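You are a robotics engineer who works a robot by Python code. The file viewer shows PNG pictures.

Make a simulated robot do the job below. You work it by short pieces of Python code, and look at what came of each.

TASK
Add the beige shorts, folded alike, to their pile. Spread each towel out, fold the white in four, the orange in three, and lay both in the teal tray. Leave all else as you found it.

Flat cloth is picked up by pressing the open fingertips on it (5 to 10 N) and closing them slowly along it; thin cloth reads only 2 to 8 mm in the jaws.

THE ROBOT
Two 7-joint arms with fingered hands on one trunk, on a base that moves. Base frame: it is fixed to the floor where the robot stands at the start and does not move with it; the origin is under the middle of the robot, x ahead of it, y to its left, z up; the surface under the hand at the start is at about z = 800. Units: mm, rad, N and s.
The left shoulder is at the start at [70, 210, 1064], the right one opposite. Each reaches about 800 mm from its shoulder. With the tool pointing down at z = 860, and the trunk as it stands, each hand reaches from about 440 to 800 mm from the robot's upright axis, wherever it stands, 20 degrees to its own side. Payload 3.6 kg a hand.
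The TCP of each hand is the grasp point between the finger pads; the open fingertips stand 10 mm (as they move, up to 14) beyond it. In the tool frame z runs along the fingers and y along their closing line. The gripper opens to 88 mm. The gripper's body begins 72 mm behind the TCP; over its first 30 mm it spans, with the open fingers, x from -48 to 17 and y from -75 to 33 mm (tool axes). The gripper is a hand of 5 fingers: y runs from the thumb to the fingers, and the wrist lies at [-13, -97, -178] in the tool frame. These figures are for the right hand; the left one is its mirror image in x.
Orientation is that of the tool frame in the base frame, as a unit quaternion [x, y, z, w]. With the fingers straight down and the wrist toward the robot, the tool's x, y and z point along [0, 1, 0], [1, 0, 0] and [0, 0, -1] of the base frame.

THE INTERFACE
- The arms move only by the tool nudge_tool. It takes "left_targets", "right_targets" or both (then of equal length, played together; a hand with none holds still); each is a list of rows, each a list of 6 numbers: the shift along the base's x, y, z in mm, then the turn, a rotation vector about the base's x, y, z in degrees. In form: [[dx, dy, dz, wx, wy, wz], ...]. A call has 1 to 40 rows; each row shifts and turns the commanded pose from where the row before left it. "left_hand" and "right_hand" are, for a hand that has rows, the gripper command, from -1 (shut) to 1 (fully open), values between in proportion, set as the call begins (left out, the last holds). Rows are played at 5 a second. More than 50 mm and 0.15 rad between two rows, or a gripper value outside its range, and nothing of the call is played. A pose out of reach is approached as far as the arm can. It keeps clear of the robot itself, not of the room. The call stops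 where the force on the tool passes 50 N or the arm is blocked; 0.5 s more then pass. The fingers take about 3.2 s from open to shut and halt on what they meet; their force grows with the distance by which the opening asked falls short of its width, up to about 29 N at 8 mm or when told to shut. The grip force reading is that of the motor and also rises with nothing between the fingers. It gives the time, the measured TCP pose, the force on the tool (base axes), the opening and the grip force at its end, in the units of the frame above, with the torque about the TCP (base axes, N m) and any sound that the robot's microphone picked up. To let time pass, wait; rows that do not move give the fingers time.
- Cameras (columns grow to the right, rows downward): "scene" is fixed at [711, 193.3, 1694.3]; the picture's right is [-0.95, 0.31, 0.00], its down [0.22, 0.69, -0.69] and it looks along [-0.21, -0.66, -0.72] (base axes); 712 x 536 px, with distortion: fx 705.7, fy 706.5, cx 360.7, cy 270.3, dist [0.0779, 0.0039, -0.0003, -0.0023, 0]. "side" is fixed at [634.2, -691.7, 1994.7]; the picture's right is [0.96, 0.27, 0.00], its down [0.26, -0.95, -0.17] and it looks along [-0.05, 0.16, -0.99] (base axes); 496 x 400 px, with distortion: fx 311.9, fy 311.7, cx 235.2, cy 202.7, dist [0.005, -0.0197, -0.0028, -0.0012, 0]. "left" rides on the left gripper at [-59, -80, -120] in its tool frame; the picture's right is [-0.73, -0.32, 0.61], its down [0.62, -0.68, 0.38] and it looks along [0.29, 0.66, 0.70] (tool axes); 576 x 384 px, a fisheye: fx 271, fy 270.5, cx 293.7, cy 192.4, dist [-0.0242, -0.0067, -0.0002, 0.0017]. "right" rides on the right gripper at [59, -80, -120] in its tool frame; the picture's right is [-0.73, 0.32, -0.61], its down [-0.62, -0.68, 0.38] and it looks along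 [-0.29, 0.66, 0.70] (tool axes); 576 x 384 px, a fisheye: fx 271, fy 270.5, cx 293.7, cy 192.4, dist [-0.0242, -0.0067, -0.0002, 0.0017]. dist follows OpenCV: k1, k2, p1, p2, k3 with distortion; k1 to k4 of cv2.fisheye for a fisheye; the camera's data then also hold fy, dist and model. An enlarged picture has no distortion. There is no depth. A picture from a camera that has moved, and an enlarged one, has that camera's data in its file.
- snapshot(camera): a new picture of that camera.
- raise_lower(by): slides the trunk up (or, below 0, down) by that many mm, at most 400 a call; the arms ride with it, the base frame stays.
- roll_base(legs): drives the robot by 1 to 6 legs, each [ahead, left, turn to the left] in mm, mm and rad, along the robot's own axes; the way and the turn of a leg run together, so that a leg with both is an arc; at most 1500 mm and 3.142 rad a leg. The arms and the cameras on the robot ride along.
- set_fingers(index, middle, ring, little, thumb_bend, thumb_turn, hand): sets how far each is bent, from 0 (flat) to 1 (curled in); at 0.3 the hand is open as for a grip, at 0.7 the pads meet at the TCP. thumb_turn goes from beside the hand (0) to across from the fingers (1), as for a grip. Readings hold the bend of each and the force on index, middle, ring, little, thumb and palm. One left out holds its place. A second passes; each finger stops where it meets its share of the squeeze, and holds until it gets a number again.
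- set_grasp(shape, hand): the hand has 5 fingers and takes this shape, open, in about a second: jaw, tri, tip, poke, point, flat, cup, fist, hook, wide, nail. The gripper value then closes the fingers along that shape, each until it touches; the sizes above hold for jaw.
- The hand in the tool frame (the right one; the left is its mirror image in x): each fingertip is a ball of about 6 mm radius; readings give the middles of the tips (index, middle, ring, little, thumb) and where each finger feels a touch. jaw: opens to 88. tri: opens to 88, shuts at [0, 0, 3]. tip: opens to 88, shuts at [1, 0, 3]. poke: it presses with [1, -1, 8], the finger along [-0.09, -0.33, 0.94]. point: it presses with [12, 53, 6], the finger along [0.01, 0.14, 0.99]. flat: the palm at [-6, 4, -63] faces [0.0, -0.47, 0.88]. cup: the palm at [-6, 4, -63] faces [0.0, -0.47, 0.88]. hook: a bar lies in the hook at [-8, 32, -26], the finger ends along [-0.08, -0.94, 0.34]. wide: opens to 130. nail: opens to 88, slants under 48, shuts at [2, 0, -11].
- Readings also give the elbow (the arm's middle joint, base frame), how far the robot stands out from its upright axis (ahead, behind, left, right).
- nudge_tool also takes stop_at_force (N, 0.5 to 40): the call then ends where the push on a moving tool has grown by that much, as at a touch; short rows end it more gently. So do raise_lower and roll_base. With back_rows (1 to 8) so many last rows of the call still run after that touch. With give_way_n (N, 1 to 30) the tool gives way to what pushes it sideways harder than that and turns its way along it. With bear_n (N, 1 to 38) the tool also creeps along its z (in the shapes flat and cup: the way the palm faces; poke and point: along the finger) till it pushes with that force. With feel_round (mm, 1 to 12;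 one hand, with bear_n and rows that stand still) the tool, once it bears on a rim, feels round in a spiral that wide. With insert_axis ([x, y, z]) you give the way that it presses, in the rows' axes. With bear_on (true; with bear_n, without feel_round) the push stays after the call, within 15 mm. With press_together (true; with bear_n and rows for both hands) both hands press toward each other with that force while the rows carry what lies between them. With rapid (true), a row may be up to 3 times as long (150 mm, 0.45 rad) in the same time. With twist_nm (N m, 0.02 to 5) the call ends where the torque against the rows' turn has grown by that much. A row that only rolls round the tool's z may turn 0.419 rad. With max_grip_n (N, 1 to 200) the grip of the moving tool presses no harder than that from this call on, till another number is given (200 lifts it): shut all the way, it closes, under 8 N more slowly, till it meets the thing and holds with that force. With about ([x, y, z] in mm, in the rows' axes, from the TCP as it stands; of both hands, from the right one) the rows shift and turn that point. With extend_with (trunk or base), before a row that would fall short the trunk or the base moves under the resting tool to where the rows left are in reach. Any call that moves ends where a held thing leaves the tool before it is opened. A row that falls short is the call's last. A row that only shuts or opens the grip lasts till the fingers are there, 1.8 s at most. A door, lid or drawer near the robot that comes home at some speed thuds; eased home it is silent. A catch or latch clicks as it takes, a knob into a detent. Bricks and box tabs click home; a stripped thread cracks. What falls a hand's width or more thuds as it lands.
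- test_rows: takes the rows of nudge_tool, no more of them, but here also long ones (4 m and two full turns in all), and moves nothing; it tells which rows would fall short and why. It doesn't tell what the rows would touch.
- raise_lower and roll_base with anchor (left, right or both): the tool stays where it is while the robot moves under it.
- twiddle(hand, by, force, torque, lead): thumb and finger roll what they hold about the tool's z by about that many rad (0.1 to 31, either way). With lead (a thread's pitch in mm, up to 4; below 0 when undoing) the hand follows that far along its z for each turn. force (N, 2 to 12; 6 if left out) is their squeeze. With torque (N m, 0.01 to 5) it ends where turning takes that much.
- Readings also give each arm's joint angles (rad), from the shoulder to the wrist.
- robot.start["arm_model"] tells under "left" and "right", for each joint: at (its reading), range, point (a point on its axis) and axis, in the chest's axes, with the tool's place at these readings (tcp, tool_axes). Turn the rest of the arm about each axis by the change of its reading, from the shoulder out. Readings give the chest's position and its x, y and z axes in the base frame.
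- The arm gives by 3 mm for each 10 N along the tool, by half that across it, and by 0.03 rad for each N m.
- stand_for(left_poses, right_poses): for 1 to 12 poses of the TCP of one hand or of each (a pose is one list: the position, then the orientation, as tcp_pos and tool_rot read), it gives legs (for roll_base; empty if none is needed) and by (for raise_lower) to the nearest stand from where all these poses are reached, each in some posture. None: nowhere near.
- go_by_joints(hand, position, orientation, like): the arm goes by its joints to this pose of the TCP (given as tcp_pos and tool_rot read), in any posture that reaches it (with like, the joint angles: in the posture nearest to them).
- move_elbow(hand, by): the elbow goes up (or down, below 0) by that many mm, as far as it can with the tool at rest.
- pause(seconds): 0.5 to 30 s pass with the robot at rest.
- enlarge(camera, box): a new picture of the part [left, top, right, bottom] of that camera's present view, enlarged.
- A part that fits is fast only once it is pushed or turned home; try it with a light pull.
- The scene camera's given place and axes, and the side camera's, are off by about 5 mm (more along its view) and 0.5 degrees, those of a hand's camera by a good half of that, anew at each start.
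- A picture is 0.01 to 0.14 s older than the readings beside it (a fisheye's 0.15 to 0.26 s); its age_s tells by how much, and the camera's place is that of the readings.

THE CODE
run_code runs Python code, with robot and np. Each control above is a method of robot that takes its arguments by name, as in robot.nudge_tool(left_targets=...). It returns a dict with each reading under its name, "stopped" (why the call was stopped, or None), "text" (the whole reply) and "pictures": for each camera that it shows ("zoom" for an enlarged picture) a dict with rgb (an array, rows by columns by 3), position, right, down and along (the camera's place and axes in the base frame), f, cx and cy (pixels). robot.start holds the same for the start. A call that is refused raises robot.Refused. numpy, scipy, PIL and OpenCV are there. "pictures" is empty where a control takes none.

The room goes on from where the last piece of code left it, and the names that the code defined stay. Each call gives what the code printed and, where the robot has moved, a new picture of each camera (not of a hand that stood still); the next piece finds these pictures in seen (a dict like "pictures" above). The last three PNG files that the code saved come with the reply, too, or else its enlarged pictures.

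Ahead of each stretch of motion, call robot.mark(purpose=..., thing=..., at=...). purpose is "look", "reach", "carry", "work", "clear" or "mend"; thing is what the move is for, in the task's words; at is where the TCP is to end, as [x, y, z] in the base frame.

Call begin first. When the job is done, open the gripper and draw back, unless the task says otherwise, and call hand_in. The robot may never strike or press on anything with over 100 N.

Request:
begin()

```text
The code runs in /workdir/runs/start0.
clock: 0.0
left_tcp_pos: [568.2, -15.5, 1105.9]
left_tool_rot: [0.707, 0.707, 0.0, -0.001]
left_force: [0.0, 0.0, 0.0]
left_ft_torque: [0.0, 0.0, 0.0]
left_grip_width: 87.8
left_finger_force: 0.0
left_shape: jaw
left_bend: [0.3, 0.3, 0.3, 0.3, 0.3, 0.97]
left_finger forces: [0.1, 0.0, 0.1, 0.0, 0.1, 0.0]
left_fingertips: [[-4.7, 49.1, 2.1], [9.1, 49.9, 3.0], [23.1, 50.3, 0.2], [36.1, 47.8, -16.2], [0.9, -49.9, 1.2]]
left_joint angles: [2.386, 0.148, -2.042, 1.353, 1.85, -1.182, 1.108]
left_elbow: [290.0, 230.0, 1279.0]
right_tcp_pos: [301.0, -421.6, 965.6]
right_tool_rot: [0.706, 0.708, -0.001, -0.001]
right_force: [0.0, 0.0, 0.0]
right_ft_torque: [0.0, 0.0, 0.0]
right_grip_width: 87.8
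right_finger_force: 0.0
right_shape: jaw
right_bend: [0.3, 0.3, 0.3, 0.3, 0.3, 0.97]
right_finger forces: [0.0, 0.0, 0.0, 0.1, 0.1, 0.0]
right_fingertips: [[5.3, 49.5, 2.6], [-8.7, 49.9, 2.6], [-23.2, 50.7, 0.4], [-35.9, 48.6, -15.9], [-0.1, -49.5, 0.4]]
right_joint angles: [-1.141, 1.03, 1.644, 2.402, 1.562, -1.412, 0.293]
right_elbow: [-52.0, -488.0, 1011.0]
trunk travel left (down, up): [-600.0, 340.0]
robot x, y, heading: [-0.2, -2.3, 0.001]
stands out: [630.0, 270.0, 300.0, 550.0]
chest position: [1.8, -1.7, 1064.1]
chest axes: [[1.0, 0.0, -0.0016], [0.0, 1.0, 0.0016], [0.0016, -0.0016, 1.0]]
at 0 s; pictures: scene, right, left, side
```

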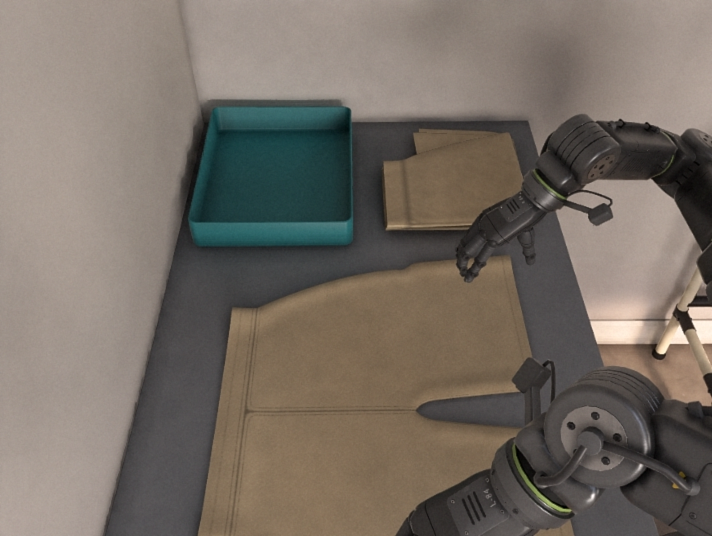

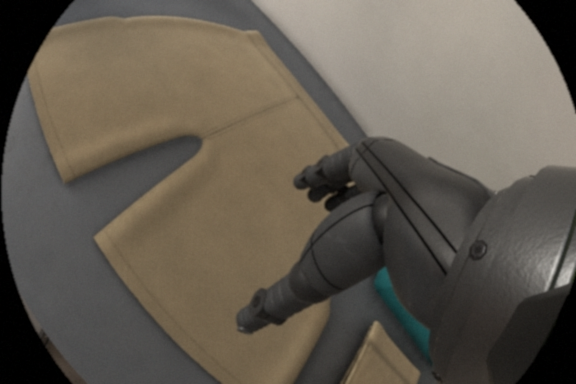

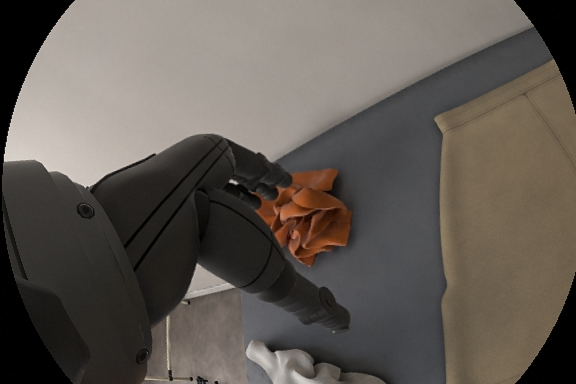

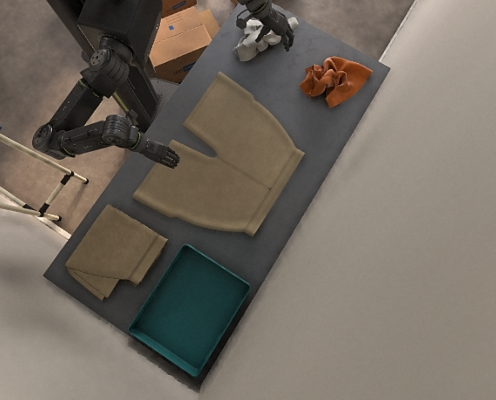

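```python
import numpy as np, cv2, json
from PIL import Image
print(robot.start.keys())
for k,v in robot.start['pictures'].items():
    print(k,{a:(b if a!='rgb' else b.shape) for a,b in v.items()})
print(robot.start['arm_model'])
r=robot.enlarge(camera='scene',box=[370,110,550,250])
r2=robot.enlarge(camera='side',box=[50,190,190,320])
r3=robot.enlarge(camera='side',box=[210,0,400,130])
print({a:(b if a!='rgb' else b.shape) for a,b in r['pictures']['zoom'].items()})
```

```text
dict_keys(['stopped', 'text', 'clock', 'left_tcp_pos', 'left_tool_rot', 'left_force', 'left_ft_torque', 'left_grip_width', 'left_finger_force', 'left_shape', 'left_bend', 'left_finger forces', 'left_fingertips', 'left_joint angles', 'left_elbow', 'right_tcp_pos', 'right_tool_rot', 'right_force', 'right_ft_torque', 'right_grip_width', 'right_finger_force', 'right_shape', 'right_bend', 'right_finger forces', 'right_fingertips', 'right_joint angles', 'right_elbow', 'trunk travel left (down, up)', 'robot x, y, heading', 'stands out', 'chest position', 'chest axes', 'pictures', 'arm_model'])
scene {'position': array([ 711. ,  193.3, 1694.3]), 'right': array([-0.9515,  0.3077,  0.    ]), 'down': array([ 0.2219,  0.6862, -0.6928]), 'along': array([-0.2132, -0.6591, -0.7212]), 'f': 705.7, 'cx': 360.7, 'cy': 270.3, 'fy': 706.5, 'dist': array([ 0.0779,  0.0039, -0.0003, -0.0023,  0.    ]), 'model': 'radial', 'age_s': 0.038, 'rgb': (536, 712, 3)}
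right {'position': array([ 221.3, -362.6, 1085.5]), 'right': array([ 0.3254, -0.7267,  0.605 ]), 'down': array([-0.681 , -0.624 , -0.3832]), 'along': array([ 0.656 , -0.2873, -0.6979]), 'f': 271.0, 'cx': 293.7, 'cy': 192.4, 'fy': 270.5, 'dist': array([-0.0242, -0.0067, -0.0002,  0.0017]), 'model': 'fisheye', 'age_s': 0.219, 'rgb': (384, 576, 3)}
left {'position': array([ 489.1,  -75.4, 1226.2]), 'right': array([-0.3236, -0.7247, -0.6084]), 'down': array([-0.6823,  0.6242, -0.3806]), 'along': array([ 0.6555,  0.2919, -0.6964]), 'f': 271.0, 'cx': 293.7, 'cy': 192.4, 'fy': 270.5, 'dist': array([-0.0242, -0.0067, -0.0002,  0.0017]), 'model': 'fisheye', 'age_s': 0.214, 'rgb': (384, 576, 3)}
side {'position': array([ 634.2, -691.7, 1994.7]), 'right': array([0.9637, 0.2671, 0.    ]), 'down': array([ 0.2632, -0.9497, -0.1698]), 'along': array([-0.0454,  0.1637, -0.9855]), 'f': 311.9, 'cx': 235.2, 'cy': 202.7, 'fy': 311.7, 'dist': array([ 0.005 , -0.0197, -0.0028, -0.0012,  0.    ]), 'model': 'radial', 'age_s': 0.029, 'rgb': (400, 496, 3)}
{'left': {'at': [2.38604, 0.14905, -2.04238, 1.35263, 1.8497, -1.18124, 1.10828], 'range': [[-1.15192, 2.96706], [-0.40143, 2.56563], [-2.56563, 2.56563], [0.03491, 2.51327], [-2.86234, 2.86234], [-1.41372, 1.41372], [-3.00197, 3.00197]], 'point': [[68.3, 144.0, 0.0], [68.3, 212.0, -0.1], [130.6, 225.7, 66.2], [288.2, 232.2, 214.8], [356.8, 164.8, 231.8], [467.4, 0.9, 221.4], [500.5, 0.8, 177.6]], 'axis': [[0.0, -1.0, 0.0016], [-0.729, 0.0011, 0.6845], [-0.677, -0.1496, -0.7207], [0.6032, 0.4483, -0.6597], [-0.5582, 0.828, 0.0522], [-0.7137, -0.4472, -0.5392], [-0.6034, 0.0016, 0.7974]], 'slides': [False, False, False, False, False, False, False], 'tcp': [564.6, -12.1, 43.8], 'tool_axes': [[0.0, 1.0, -0.0019], [1.0, 0.0, 0.002], [0.002, -0.0019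, -1.0]]}, 'right': {'at': [-1.14232, 1.03027, 1.64427, 2.40087, 1.56259, -1.41215, 0.29287], 'range': [[-1.15192, 2.96706], [-0.40143, 2.56563], [-2.56563, 2.56563], [0.03491, 2.51327], [-2.86234, 2.86234], [-1.41372, 1.41372], [-3.00197, 3.00197]], 'point': [[68.3, -140.7, 0.5], [68.3, -208.6, 0.6], [25.2, -287.6, -19.0], [-53.5, -486.7, -52.5], [32.5, -487.8, -6.2], [200.6, -430.9, 81.6], [233.8, -431.0, 37.8]], 'axis': [[0.0, -1.0, 0.0016], [-0.417, 0.0014, 0.9089], [-0.4678, -0.8577, -0.2133], [-0.4731, 0.0392, 0.8801], [0.849, 0.2871, 0.4436], [0.2314, -0.9567, 0.1764], [0.6033, -0.0012, -0.7975]], 'slides': [False, False, False, False, False, False, False], 'tcp': [297.8, -418.6, -96.1], 'tool_axes': [[-0.0012, 1.0, -0.0024], [1.0, 0.0012, 0.0018], [0.0018, -0.0024, -1.0]]}}
{'position': array([ 711. ,  193.3, 1694.3]), 'right': array([-0.9515,  0.3077,  0.    ]), 'down': array([ 0.2219,  0.6862, -0.6928]), 'along': array([-0.2132, -0.6591, -0.7212]), 'f': 2729.9, 'cx': -26.8, 'cy': 616.8, 'age_s': 0.038, 'rgb': (539, 712, 3)}
at 0 s; pictures: 002_zoom.png, 003_zoom.png, 004_zoom.png
```

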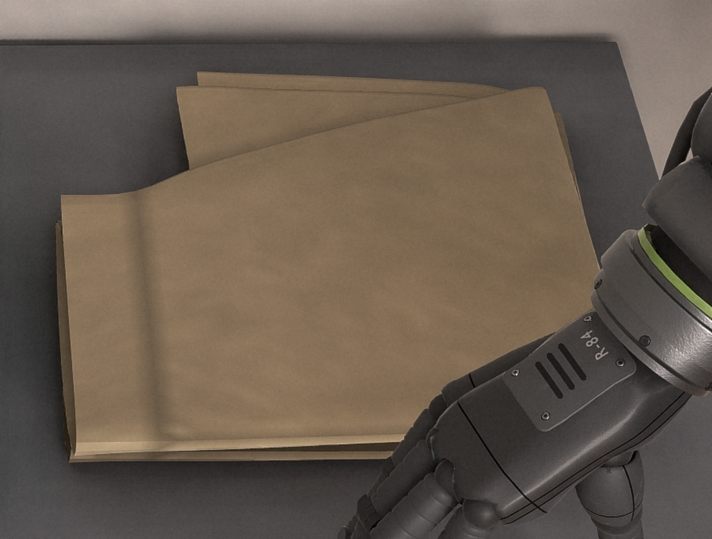

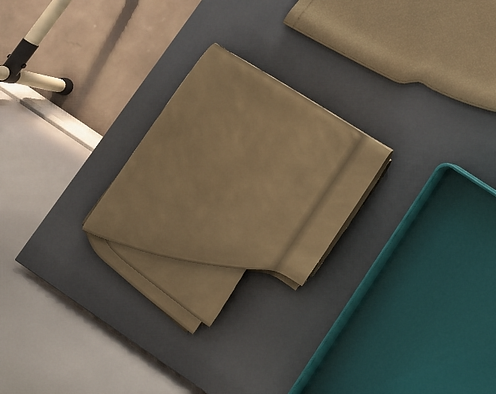

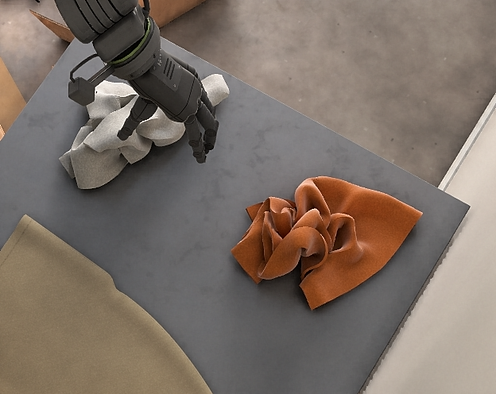

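```python
from scipy.spatial.transform import Rotation as Rot
from PIL import ImageDraw
def camR(p): return np.array([p['right'],p['down'],p['along']],float)
def proj(p,P):
    P=np.asarray(P,float); sh=P.shape[:-1]
    c=(P.reshape(-1,3)-p['position'])@camR(p).T
    fx=p['f']; fy=p.get('fy',fx); d=p.get('dist',None); m=p.get('model',None)
    if m=='fisheye':
        r=np.hypot(c[:,0],c[:,1]); th=np.arctan2(r,c[:,2])
        thd=th*(1+d[0]*th**2+d[1]*th**4+d[2]*th**6+d[3]*th**8)
        s=thd/np.maximum(r,1e-9); x=c[:,0]*s; y=c[:,1]*s
        bad=th>1.45
    else:
        x=c[:,0]/c[:,2]; y=c[:,1]/c[:,2]; bad=(c[:,2]<=1)|(x*x+y*y>2.0)
        if d is not None:
            r2=x*x+y*y; k=1+d[0]*r2+d[1]*r2**2+d[4]*r2**3
            x,y=x*k+2*d[2]*x*y+d[3]*(r2+2*x*x), y*k+d[2]*(r2+2*y*y)+2*d[3]*x*y
    uv=np.stack([fx*x+p['cx'],fy*y+p['cy']],1); uv[bad]=-1e4
    return uv.reshape(sh+(2,))
def ray(p,uv):
    uv=np.asarray(uv,float).reshape(-1,1,2)
    K=np.array([[p['f'],0,p['cx']],[0,p.get('fy',p['f']),p['cy']],[0,0,1]],float)
    m=p.get('model',None)
    if m=='fisheye': n=cv2.fisheye.undistortPoints(uv,K,np.asarray(p['dist'],float))
    else: n=cv2.undistortPoints(uv,K,np.asarray(p.get('dist',np.zeros(5)),float))
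    n=n.reshape(-1,2); d=np.c_[n,np.ones(len(n))]@camR(p)
    return d/np.linalg.norm(d,axis=1,keepdims=True)
def onz(p,uv,z=800):
    d=ray(p,uv); t=(z-p['position'][2])/d[:,2]
    return (p['position']+d*t[:,None]).squeeze()
def tri(obs):
    A=np.zeros((3,3));b=np.zeros(3)
    for p,uv in obs:
        d=ray(p,uv)[0]; M=np.eye(3)-np.outer(d,d); A+=M; b+=M@p['position']
    X=np.linalg.solve(A,b)
    return X,[float(np.linalg.norm(np.cross(X-p['position'],ray(p,uv)[0]))) for p,uv in obs]
S0=robot.start['pictures']
sd=S0['side']; sc=S0['scene']
for n,uv in dict(c1=(43,276),c2=(389,67),c3=(201,392)).items(): print(n,onz(sd,uv))
print(onz(sc,[(528,121),(204,121),(106,535),(600,355)]))
print('waist corner R',tri([(sd,(252,236)),(sc,(232,308))]))
print('crotch',tri([(sd,(218,157)),(sc,(417,409))]))
print('hem R out',tri([(sd,(132,197)),(sc,(510,256))]))
print('table corner',tri([(sd,(43,276)),(sc,(528,121))]))
```

```text
c1 [ -38.20553003 -954.70201179  800.        ]
c2 [1048.44386981  236.01046153  800.        ]
c3 [  644.87603496 -1180.65111217   800.        ]
[[  -40.74507205  -941.38193272   800.        ]
 [  632.79851868 -1158.30299501   800.        ]
 [  897.78959344  -279.81014666   800.        ]
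 [  146.7082696   -334.121886     800.        ]]
waist corner R (array([ 676.4137704 , -601.1767505 ,  806.55234566]), [1.129729069773257, 1.1297290697733167])
crotch (array([ 458.51635234, -331.33247896,  796.17495204]), [4.7892453566402855, 4.7892453566402295])
hem R out (array([ 182.3040501 , -578.28740846,  796.4789991 ]), [2.3806425969379874, 2.3806425969382303])
table corner (array([ -48.56733112, -957.25241854,  786.8143393 ]), [2.635999334976789, 2.6359993349766215])
at 0 s; pictures: none, as the robot has not moved
```

```python
TH=np.radians(-17.4)
U=np.array([np.cos(TH),np.sin(TH),0]); V=np.array([-np.sin(TH),np.cos(TH),0]); Z=np.array([0,0,1.])
RT=np.array([U,V,Z])   # base->table
def T(p): return np.asarray(p,float)@RT.T
def B(p): return np.asarray(p,float)@RT
def ortho(pics,u0,u1,v0,v1,s=1.0,z=800,grid=50,name=None,marks=None,gain=1.0):
    # picture: up = +u (away from robot), left = +v
    if isinstance(pics,dict): pics=[pics]
    us=np.arange(u1,u0,-1/s); vs=np.arange(v1,v0,-1/s)
    UU,VV=np.meshgrid(us,vs,indexing='ij')
    P=B(np.stack([UU,VV,np.full_like(UU,z)],-1))
    out=np.zeros(UU.shape+(3,),np.uint8)
    for p in pics:
        uv=proj(p,P).astype(np.float32); h,w=p['rgb'].shape[:2]
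        im=cv2.remap(np.ascontiguousarray(p['rgb']),uv[...,0],uv[...,1],cv2.INTER_CUBIC)
        ok=(uv[...,0]>=0)&(uv[...,0]<=w-1)&(uv[...,1]>=0)&(uv[...,1]<=h-1)
        out[ok]=im[ok]
    raw=out.copy()
    out=np.clip(out*gain,0,255).astype(np.uint8)
    im=Image.fromarray(out); d=ImageDraw.Draw(im,'RGBA')
    if grid:
        for u in range(int(np.ceil(u0/grid))*grid,int(u1)+1,grid):
            y=(u1-u)*s; d.line([(0,y),(im.width,y)],fill=(255,255,255,70 if u%100==0 else 35)); d.text((2,y+1),str(u),fill=(255,255,0,255))
        for v in range(int(np.ceil(v0/grid))*grid,int(v1)+1,grid):
            x=(v1-v)*s; d.line([(x,0),(x,im.height)],fill=(255,255,255,70 if v%100==0 else 35)); d.text((x+2,2),str(v),fill=(0,255,255,255))
    for m in (marks or []):
        x=(v1-m[1])*s;y=(u1-m[0])*s; d.ellipse([x-3,y-3,x+3,y+3],outline=(255,0,0,255))
    if name: im.save(name)
    return raw
def zoom_table(cam,u0,u1,v0,v1,z=800):
    p=S0[cam]; c=proj(p,B([[u0,v0,z],[u0,v1,z],[u1,v0,z],[u1,v1,z]]))
    h,w=p['rgb'].shape[:2]
    box=[int(max(0,c[:,0].min())),int(max(0,c[:,1].min())),int(min(w,c[:,0].max()+1)),int(min(h,c[:,1].max()+1))]
    return robot.enlarge(camera=cam,box=box)['pictures']['zoom']
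def tiles(cam,u0,u1,v0,v1,nu=1,nv=1,z=800):
    out=[]
    for i in range(nu):
        for j in range(nv):
            a=u0+(u1-u0)*i/nu; b=u0+(u1-u0)*(i+1)/nu; c=v0+(v1-v0)*j/nv; d=v0+(v1-v0)*(j+1)/nv
            try: out.append(zoom_table(cam,a,b,c,d,z))
            except Exception as e: print('zoom fail',e)
    return out
tl=tiles('side',200,1000,-1000,600,2,4)
ortho([sd]+tl,50,1050,-1050,650,0.8,name='o_side.png',gain=1.2)
ortho(sc,150,1050,-1050,200,0.8,name='o_scene.png',gain=1.2)
print(T([0,0,0]),T(sc['position']),T(sd['position']))
```

```text
[0. 0. 0.] [ 620.66028843  397.0726588  1694.3       ] [ 812.02573235 -470.39636479 1994.7       ]
at 0 s; pictures: o_side.png, o_scene.png
```

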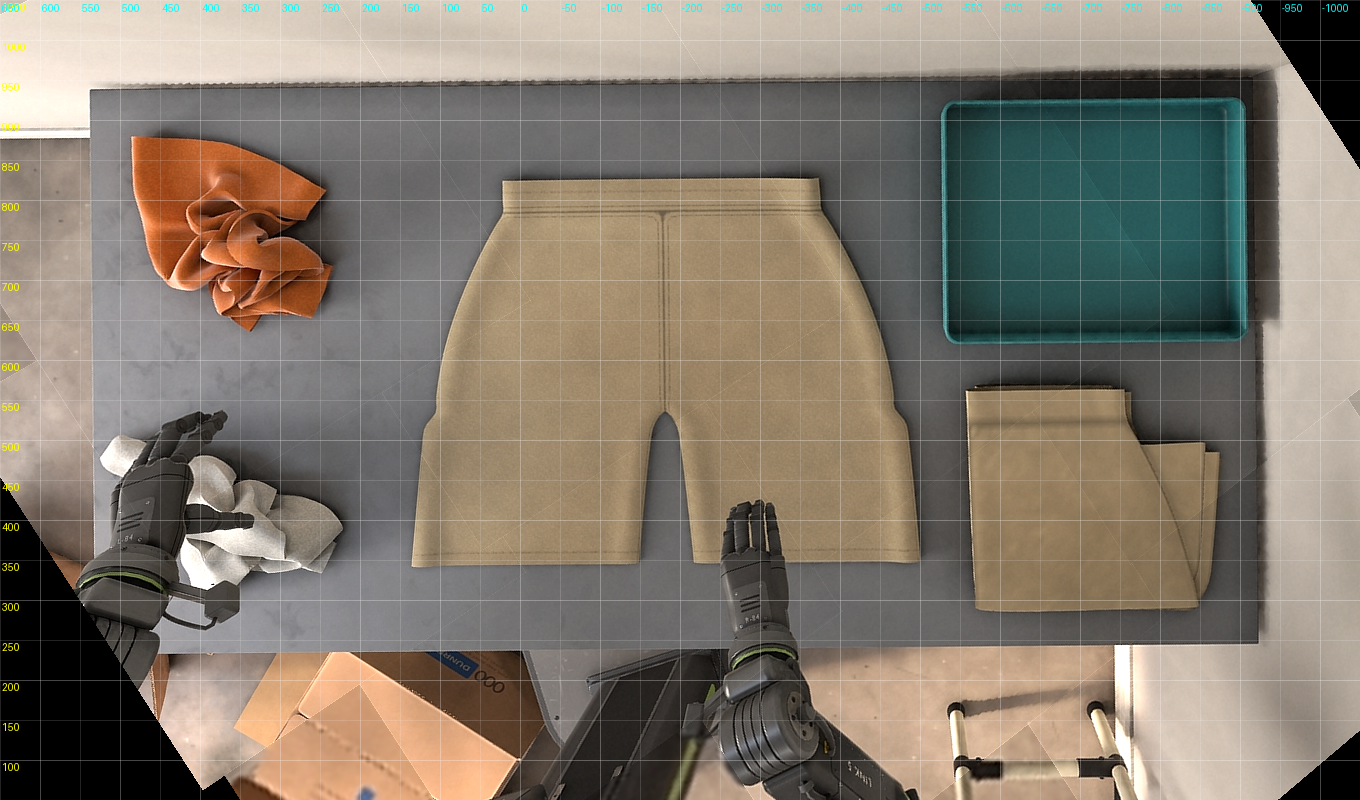

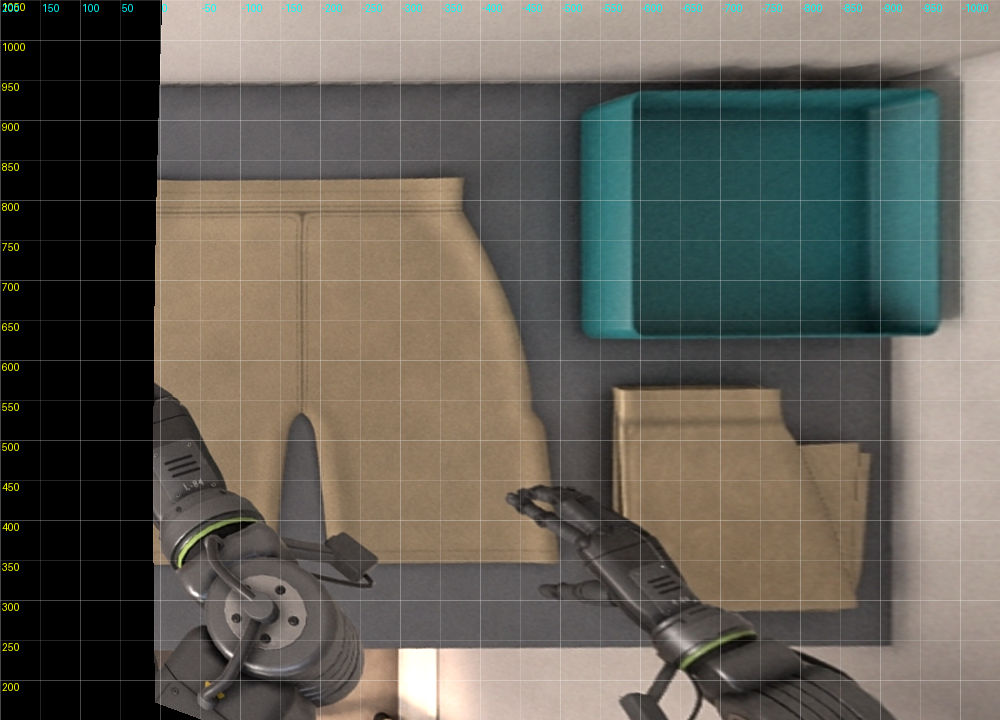

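```python
a=robot.enlarge(camera='scene',box=[375,150,465,240])['pictures']['zoom']
b=robot.enlarge(camera='scene',box=[400,115,530,190])['pictures']['zoom']
c=robot.enlarge(camera='side',box=[58,240,148,310])['pictures']['zoom']
for n,p in zip('abc',(a,b,c)):
    im=Image.fromarray(np.clip(p['rgb']*1.35,0,255).astype(np.uint8)); im=im.resize((int(im.width*1.6),int(im.height*1.6)),Image.LANCZOS); im.save(f'z{n}.png')
```

```text
at 0 s; pictures: za.png, zb.png, zc.png
```

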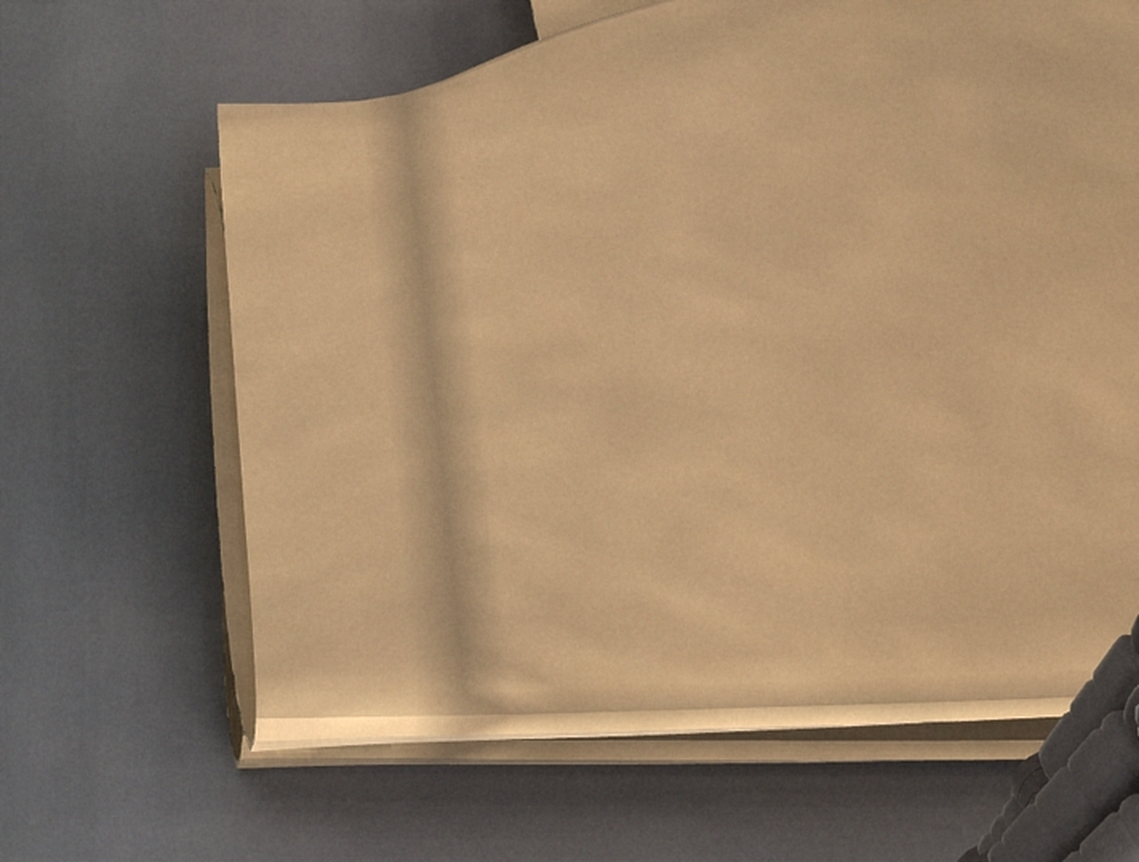

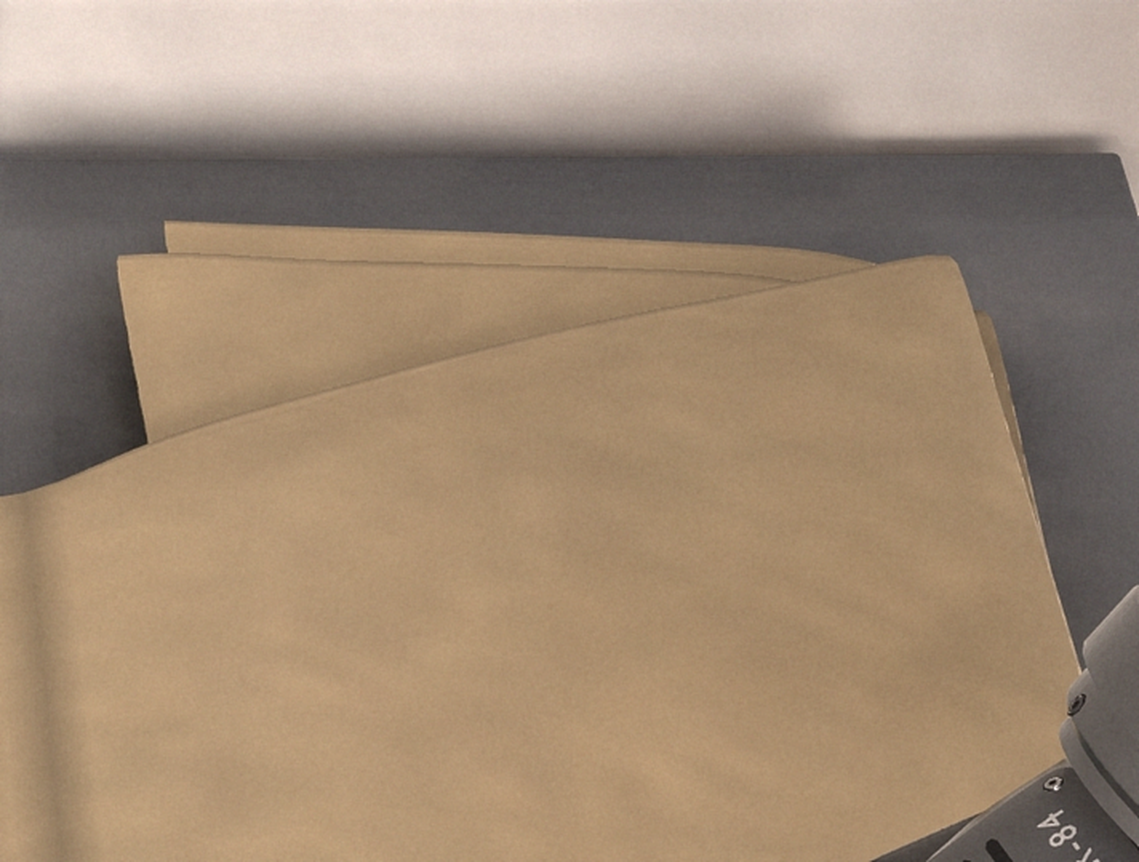

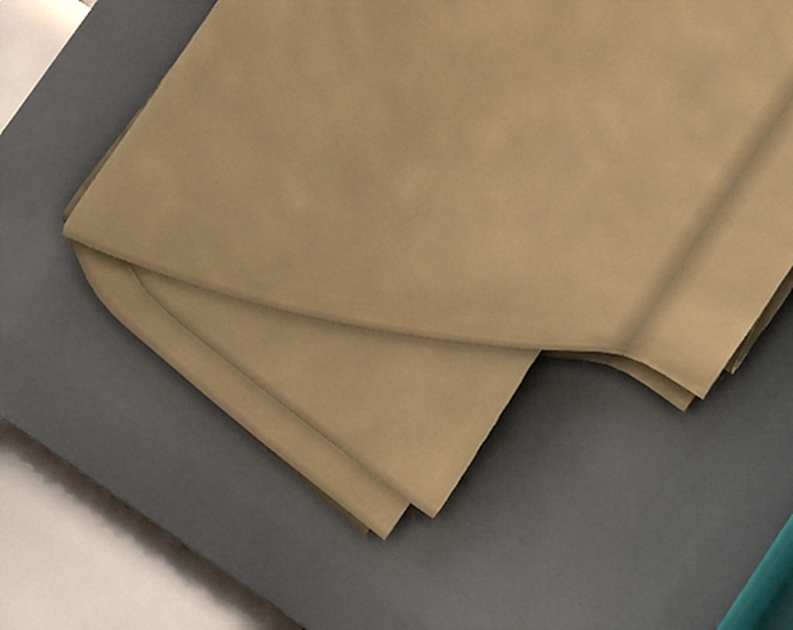

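```python
a=robot.enlarge(camera='side',box=[0,0,250,200])['pictures']['zoom']
b=robot.enlarge(camera='side',box=[0,100,130,260])['pictures']['zoom']
c=robot.enlarge(camera='side',box=[110,0,260,120])['pictures']['zoom']
for n,p in zip('abc',(a,b,c)):
    im=Image.fromarray(np.clip(p['rgb']*1.35,0,255).astype(np.uint8)); im=im.resize((int(im.width*2),int(im.height*2)),Image.LANCZOS); im.save(f'z{n}.png')
```

```text
at 0 s; pictures: za.png, zb.png, zc.png
```

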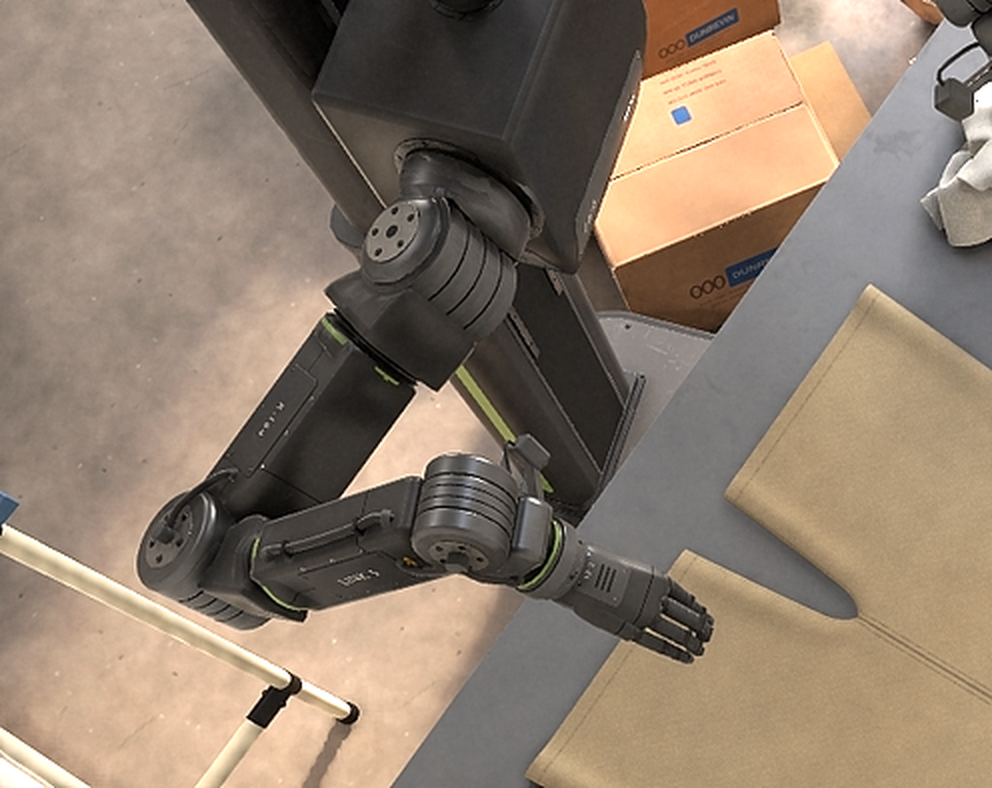

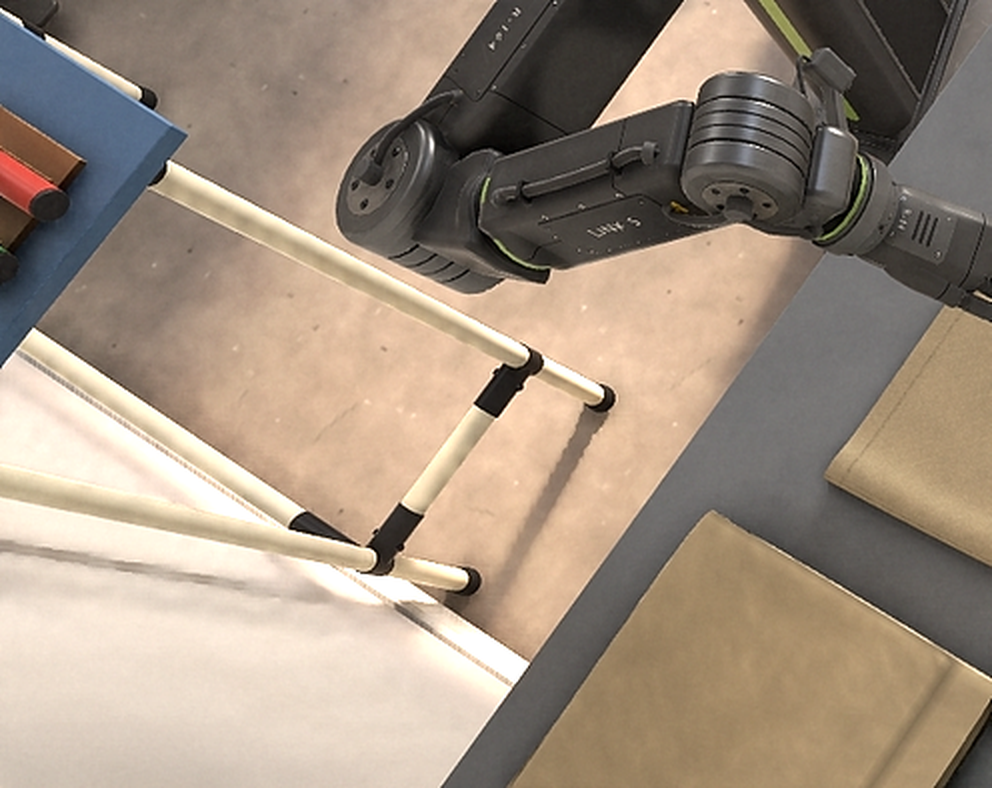

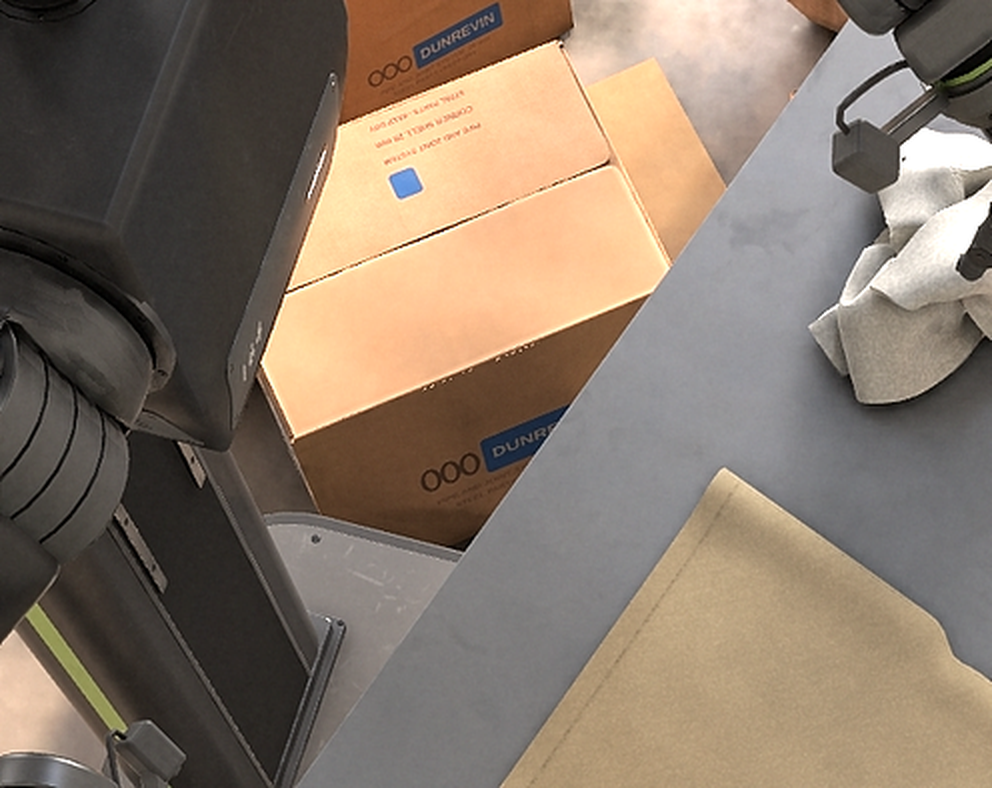

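```python
np.set_printoptions(precision=1,suppress=True,linewidth=160)
f1=T(onz(b,(604/2,398/2),15)); f2=T(onz(b,(470/2,580/2),15)); f3=T(onz(b,(150/2,98/2),15))
print('feet',f1,f2,f3)
for z in (700,800,900,1000,1100): print(z,'blue corner',T(onz(b,(186/2,132/2),z)),'leg top',T(onz(b,(160/2,172/2),z)))
for z in (200,300,400,500): print(z,'box',T(onz(c,[(295/2,438/2),(672/2,272/2),(560/2,42/2)],z)))
print('box floor',T(onz(c,[(460/2,545/2),(318/2,512/2)],0)))
print('base top',[T(onz(c,[(268/2,515/2),(320/2,514/2),(462/2,552/2)],z)) for z in (200,300)])
sA=robot.enlarge(camera='scene',box=[180,95,370,255])['pictures']['zoom']
sB=robot.enlarge(camera='side',box=[120,235,260,385])['pictures']['zoom']
Image.fromarray(sA['rgb']).save('za.png');Image.fromarray(sB['rgb']).save('zb.png')
ortho([sd],-900,500,-1100,1100,0.6,z=0,grid=100,name='floor.png',gain=1.2);
```

```text
feet [-261.7 -590.1   15. ] [-259.6 -878.    15. ] [-1043.8  -592.     15. ]
700 blue corner [-353.5 -557.3  700. ] leg top [-348.4 -598.9  700. ]
800 blue corner [-263.5 -550.5  800. ] leg top [-258.8 -589.   800. ]
900 blue corner [-173.4 -543.8  900. ] leg top [-169.2 -579.   900. ]
1000 blue corner [ -83.4 -537.1 1000. ] leg top [ -79.5 -569.1 1000. ]
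1100 blue corner [   6.6 -530.4 1100. ] leg top [  10.1 -559.2 1100. ]
200 box [[-254.3  242.7  200. ]
 [ -48.9  586.7  200. ]
 [-283.5  738.5  200. ]]
300 box [[-194.9  203.   300. ]
 [  -0.9  527.8  300. ]
 [-222.5  671.1  300. ]]
400 box [[-135.5  163.2  400. ]
 [  47.1  468.9  400. ]
 [-161.4  603.7  400. ]]
500 box [[ -76.1  123.5  500. ]
 [  95.   410.   500. ]
 [-100.4  536.4  500. ]]
box floor [[-155.   315.7    0. ]
 [-302.9  265.3   -0. ]]
base top [array([[-229.3,  163.1,  200. ],
       [-188.3,  190.9,  200. ],
       [ -52.4,  231.9,  200. ]]), array([[-171.2,  127.8,  300. ],
       [-132.5,  154. ,  300. ],
       [  -4.2,  192.8,  300. ]])]
at 0 s; pictures: za.png, zb.png, floor.png
```

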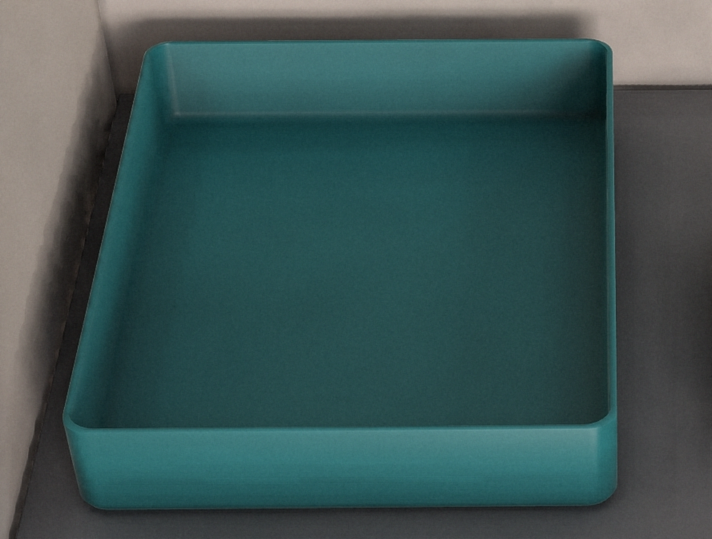

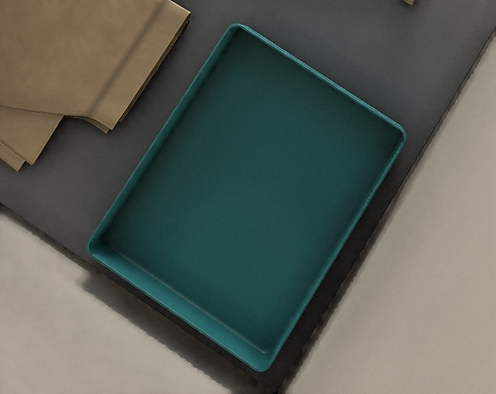

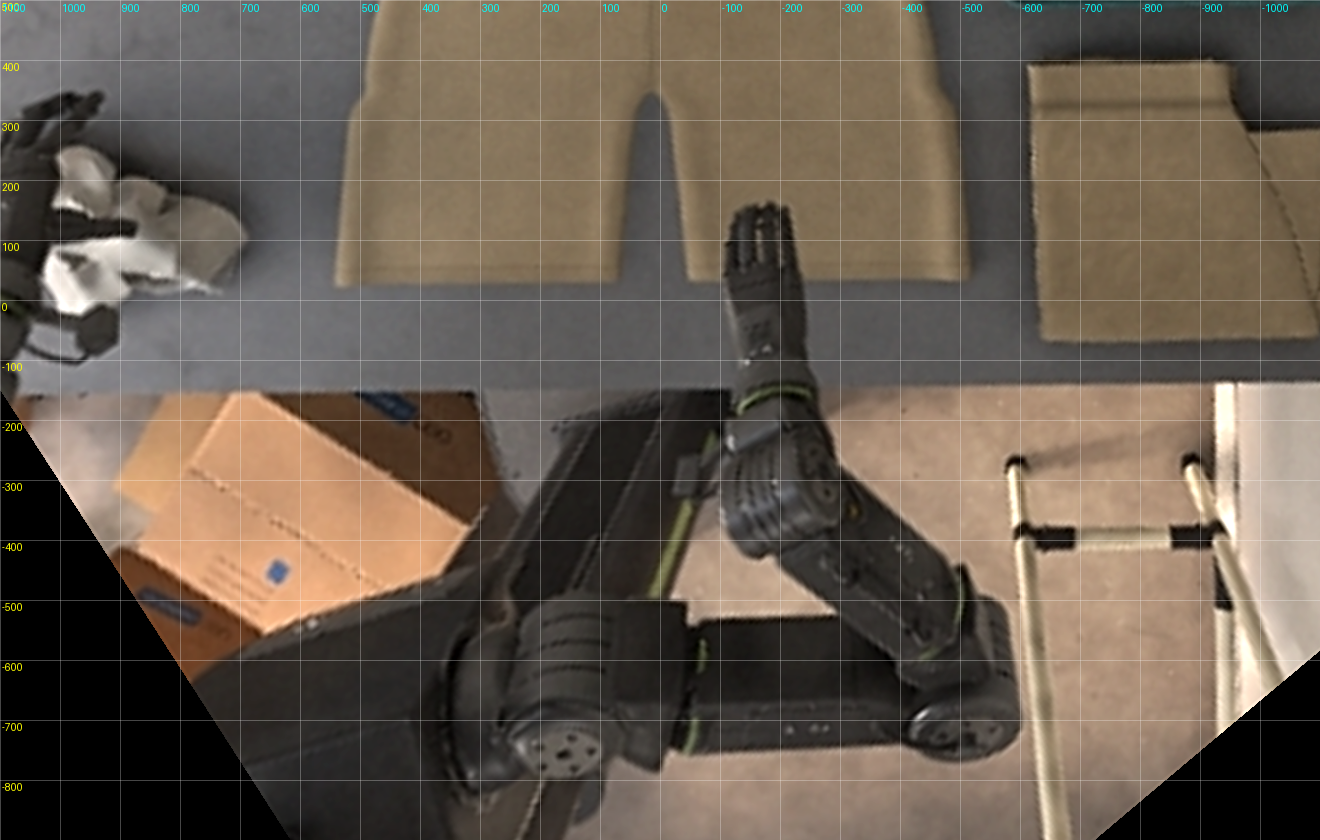

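```python
AM=robot.start['arm_model']
def rod(a,t):
    K=np.array([[0,-a[2],a[1]],[a[2],0,-a[0]],[-a[1],a[0],0]]); return np.eye(3)+np.sin(t)*K+(1-np.cos(t))*K@K
MOD={}
for h in ('left','right'):
    m=AM[h]; ax=np.array(m['axis'],float); ax/=np.linalg.norm(ax,axis=1,keepdims=True)
    MOD[h]=dict(q0=np.array(m['at']),rng=np.array(m['range']),pt=np.array(m['point'],float),ax=ax,tcp=np.array(m['tcp'],float),R=np.array(m['tool_axes'],float).T)
def fk(h,q):
    m=MOD[h]; R=np.eye(3); t=np.zeros(3); pts=[];axs=[]
    for i in range(7):
        pts.append(R@m['pt'][i]+t); axs.append(R@m['ax'][i])
        Ri=rod(m['ax'][i],q[i]-m['q0'][i]); t=t+R@(m['pt'][i]-Ri@m['pt'][i]); R=R@Ri
    return R@m['tcp']+t,R@m['R'],np.array(pts),np.array(axs)
def rotvec(R):
    w=np.array([R[2,1]-R[1,2],R[0,2]-R[2,0],R[1,0]-R[0,1]])/2; s=np.linalg.norm(w); c=(np.trace(R)-1)/2
    if s<1e-9: return w if c>0 else Rot.from_matrix(R).as_rotvec()
    return w/s*np.arctan2(s,c)
def ik(h,p,R,q,it=40,center=0.05):
    m=MOD[h]; q=np.array(q,float); lo=m['rng'][:,0]+0.02; hi=m['rng'][:,1]-0.02; mid=(lo+hi)/2; half=(hi-lo)/2
    for k in range(it):
        P,Rr,pts,axs=fk(h,q); e=np.r_[(p-P)/300,rotvec(R@Rr.T)]
        J=np.vstack([np.cross(axs,P-pts).T/300,axs.T])
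        if np.linalg.norm(e)<2e-4 and k>3: break
        w=np.ones(7)
        for _ in range(3):
            Jw=J*w; Ji=Jw.T@np.linalg.inv(Jw@Jw.T+1e-4*np.eye(6))
            dq=w*(Ji@e)
            if k<it-10:
                g=-center*((q-mid)/half)**5*3; dq+=w*((np.eye(7)-Ji@Jw)@g)
            n=np.abs(dq).max()
            if n>0.4: dq*=0.4/n
            bad=((q<=lo+1e-6)&(dq<0))|((q>=hi-1e-6)&(dq>0))
            if not (bad&(w>0)).any(): break
            w[bad]=0
        q=np.clip(q+dq,lo,hi)
    P,Rr,pts,axs=fk(h,q)
    return q,np.linalg.norm(p-P),np.linalg.norm(rotvec(R@Rr.T)),pts
def Rz(a): return rod(np.array([0,0,1.]),np.radians(a))
R0=np.array([[0,1,0],[1,0,0],[0,0,-1.]]).T
def tool(yaw=0,roll=0,pitch=0):
    # table axes. yaw: heading of tool y from +u (deg, left +). roll: about the closing line (+: fingers point to the left of y). pitch +: fingers point forward (along y)
    return Rz(yaw)@rod(np.array([1.,0,0]),np.radians(roll))@rod(np.array([0,1.,0]),np.radians(-pitch))@R0
def to_chest(st,p,R):
    u,v,hd,zc=st; M=Rz(-hd); return M@(np.asarray(p,float)-[u,v,zc]),M@R
def from_chest(st,P):
    u,v,hd,zc=st; return P@Rz(hd).T+[u,v,zc]
for h in MOD:
    P,R,pts,axs=fk(h,MOD[h]['q0']); print(h,np.linalg.norm(pts[3]-pts[1]),np.linalg.norm(pts[5]-pts[3]),R.T@(pts[5]-P),R.T@axs[6])
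    print(fk(h,np.zeros(7))[2]); print(fk(h,np.zeros(7))[3])
print(robot.test_rows(left_targets=[[-250,150,-280,0,0,-17]])['text'])
```

```text
left 308.1331854896515 292.67027522452634 [  12.7  -96.8 -177.8] [ 0.  -0.6 -0.8]
[[  68.3  144.     0. ]
 [  68.3  212.    -0.1]
 [  68.4  211.8  -92.1]
 [  97.8  211.5 -306.8]
 [  68.9  211.4 -400.1]
 [  69.1  211.1 -598.1]
 [  69.2  211.  -653. ]]
[[ 0. -1.  0.]
 [ 1.  0.  0.]
 [-0.  0.  1.]
 [-0. -1.  0.]
 [-0.  0.  1.]
 [-0. -1.  0.]
 [-0.  0.  1.]]
right 308.2117129506924 292.6828659146278 [ -12.6  -96.9 -177.8] [-0.   0.6  0.8]
[[  68.3 -140.7    0.5]
 [  68.3 -208.6    0.6]
 [  68.4 -208.7  -91.5]
 [  97.9 -209.  -306.2]
 [  68.9 -209.2 -399.5]
 [  69.2 -209.4 -597.5]
 [  69.4 -209.5 -652.4]]
[[ 0. -1.  0.]
 [-1. -0. -0.]
 [ 0. -0. -1.]
 [-0. -1.  0.]
 [ 0. -0. -1.]
 [ 0. -1.  0.]
 [ 0. -0. -1.]]
left hand would fall short: row 1 (row 1: joint 4 at its end (1 is at the shoulder); short by 113.0 mm and 0.087 rad; the last pose is in reach with the trunk moved by 150.0 mm; with extend_with the robot looks for a place from which the rows are in reach)
left fingertips at the last pose, as now bent (base frame): [[362.0, 117.0, 825.0], [367.0, 130.0, 824.0], [372.0, 143.0, 827.0], [373.0, 156.0, 843.0], [269.0, 150.0, 826.0]]
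at 0 s; pictures: scene, side
```

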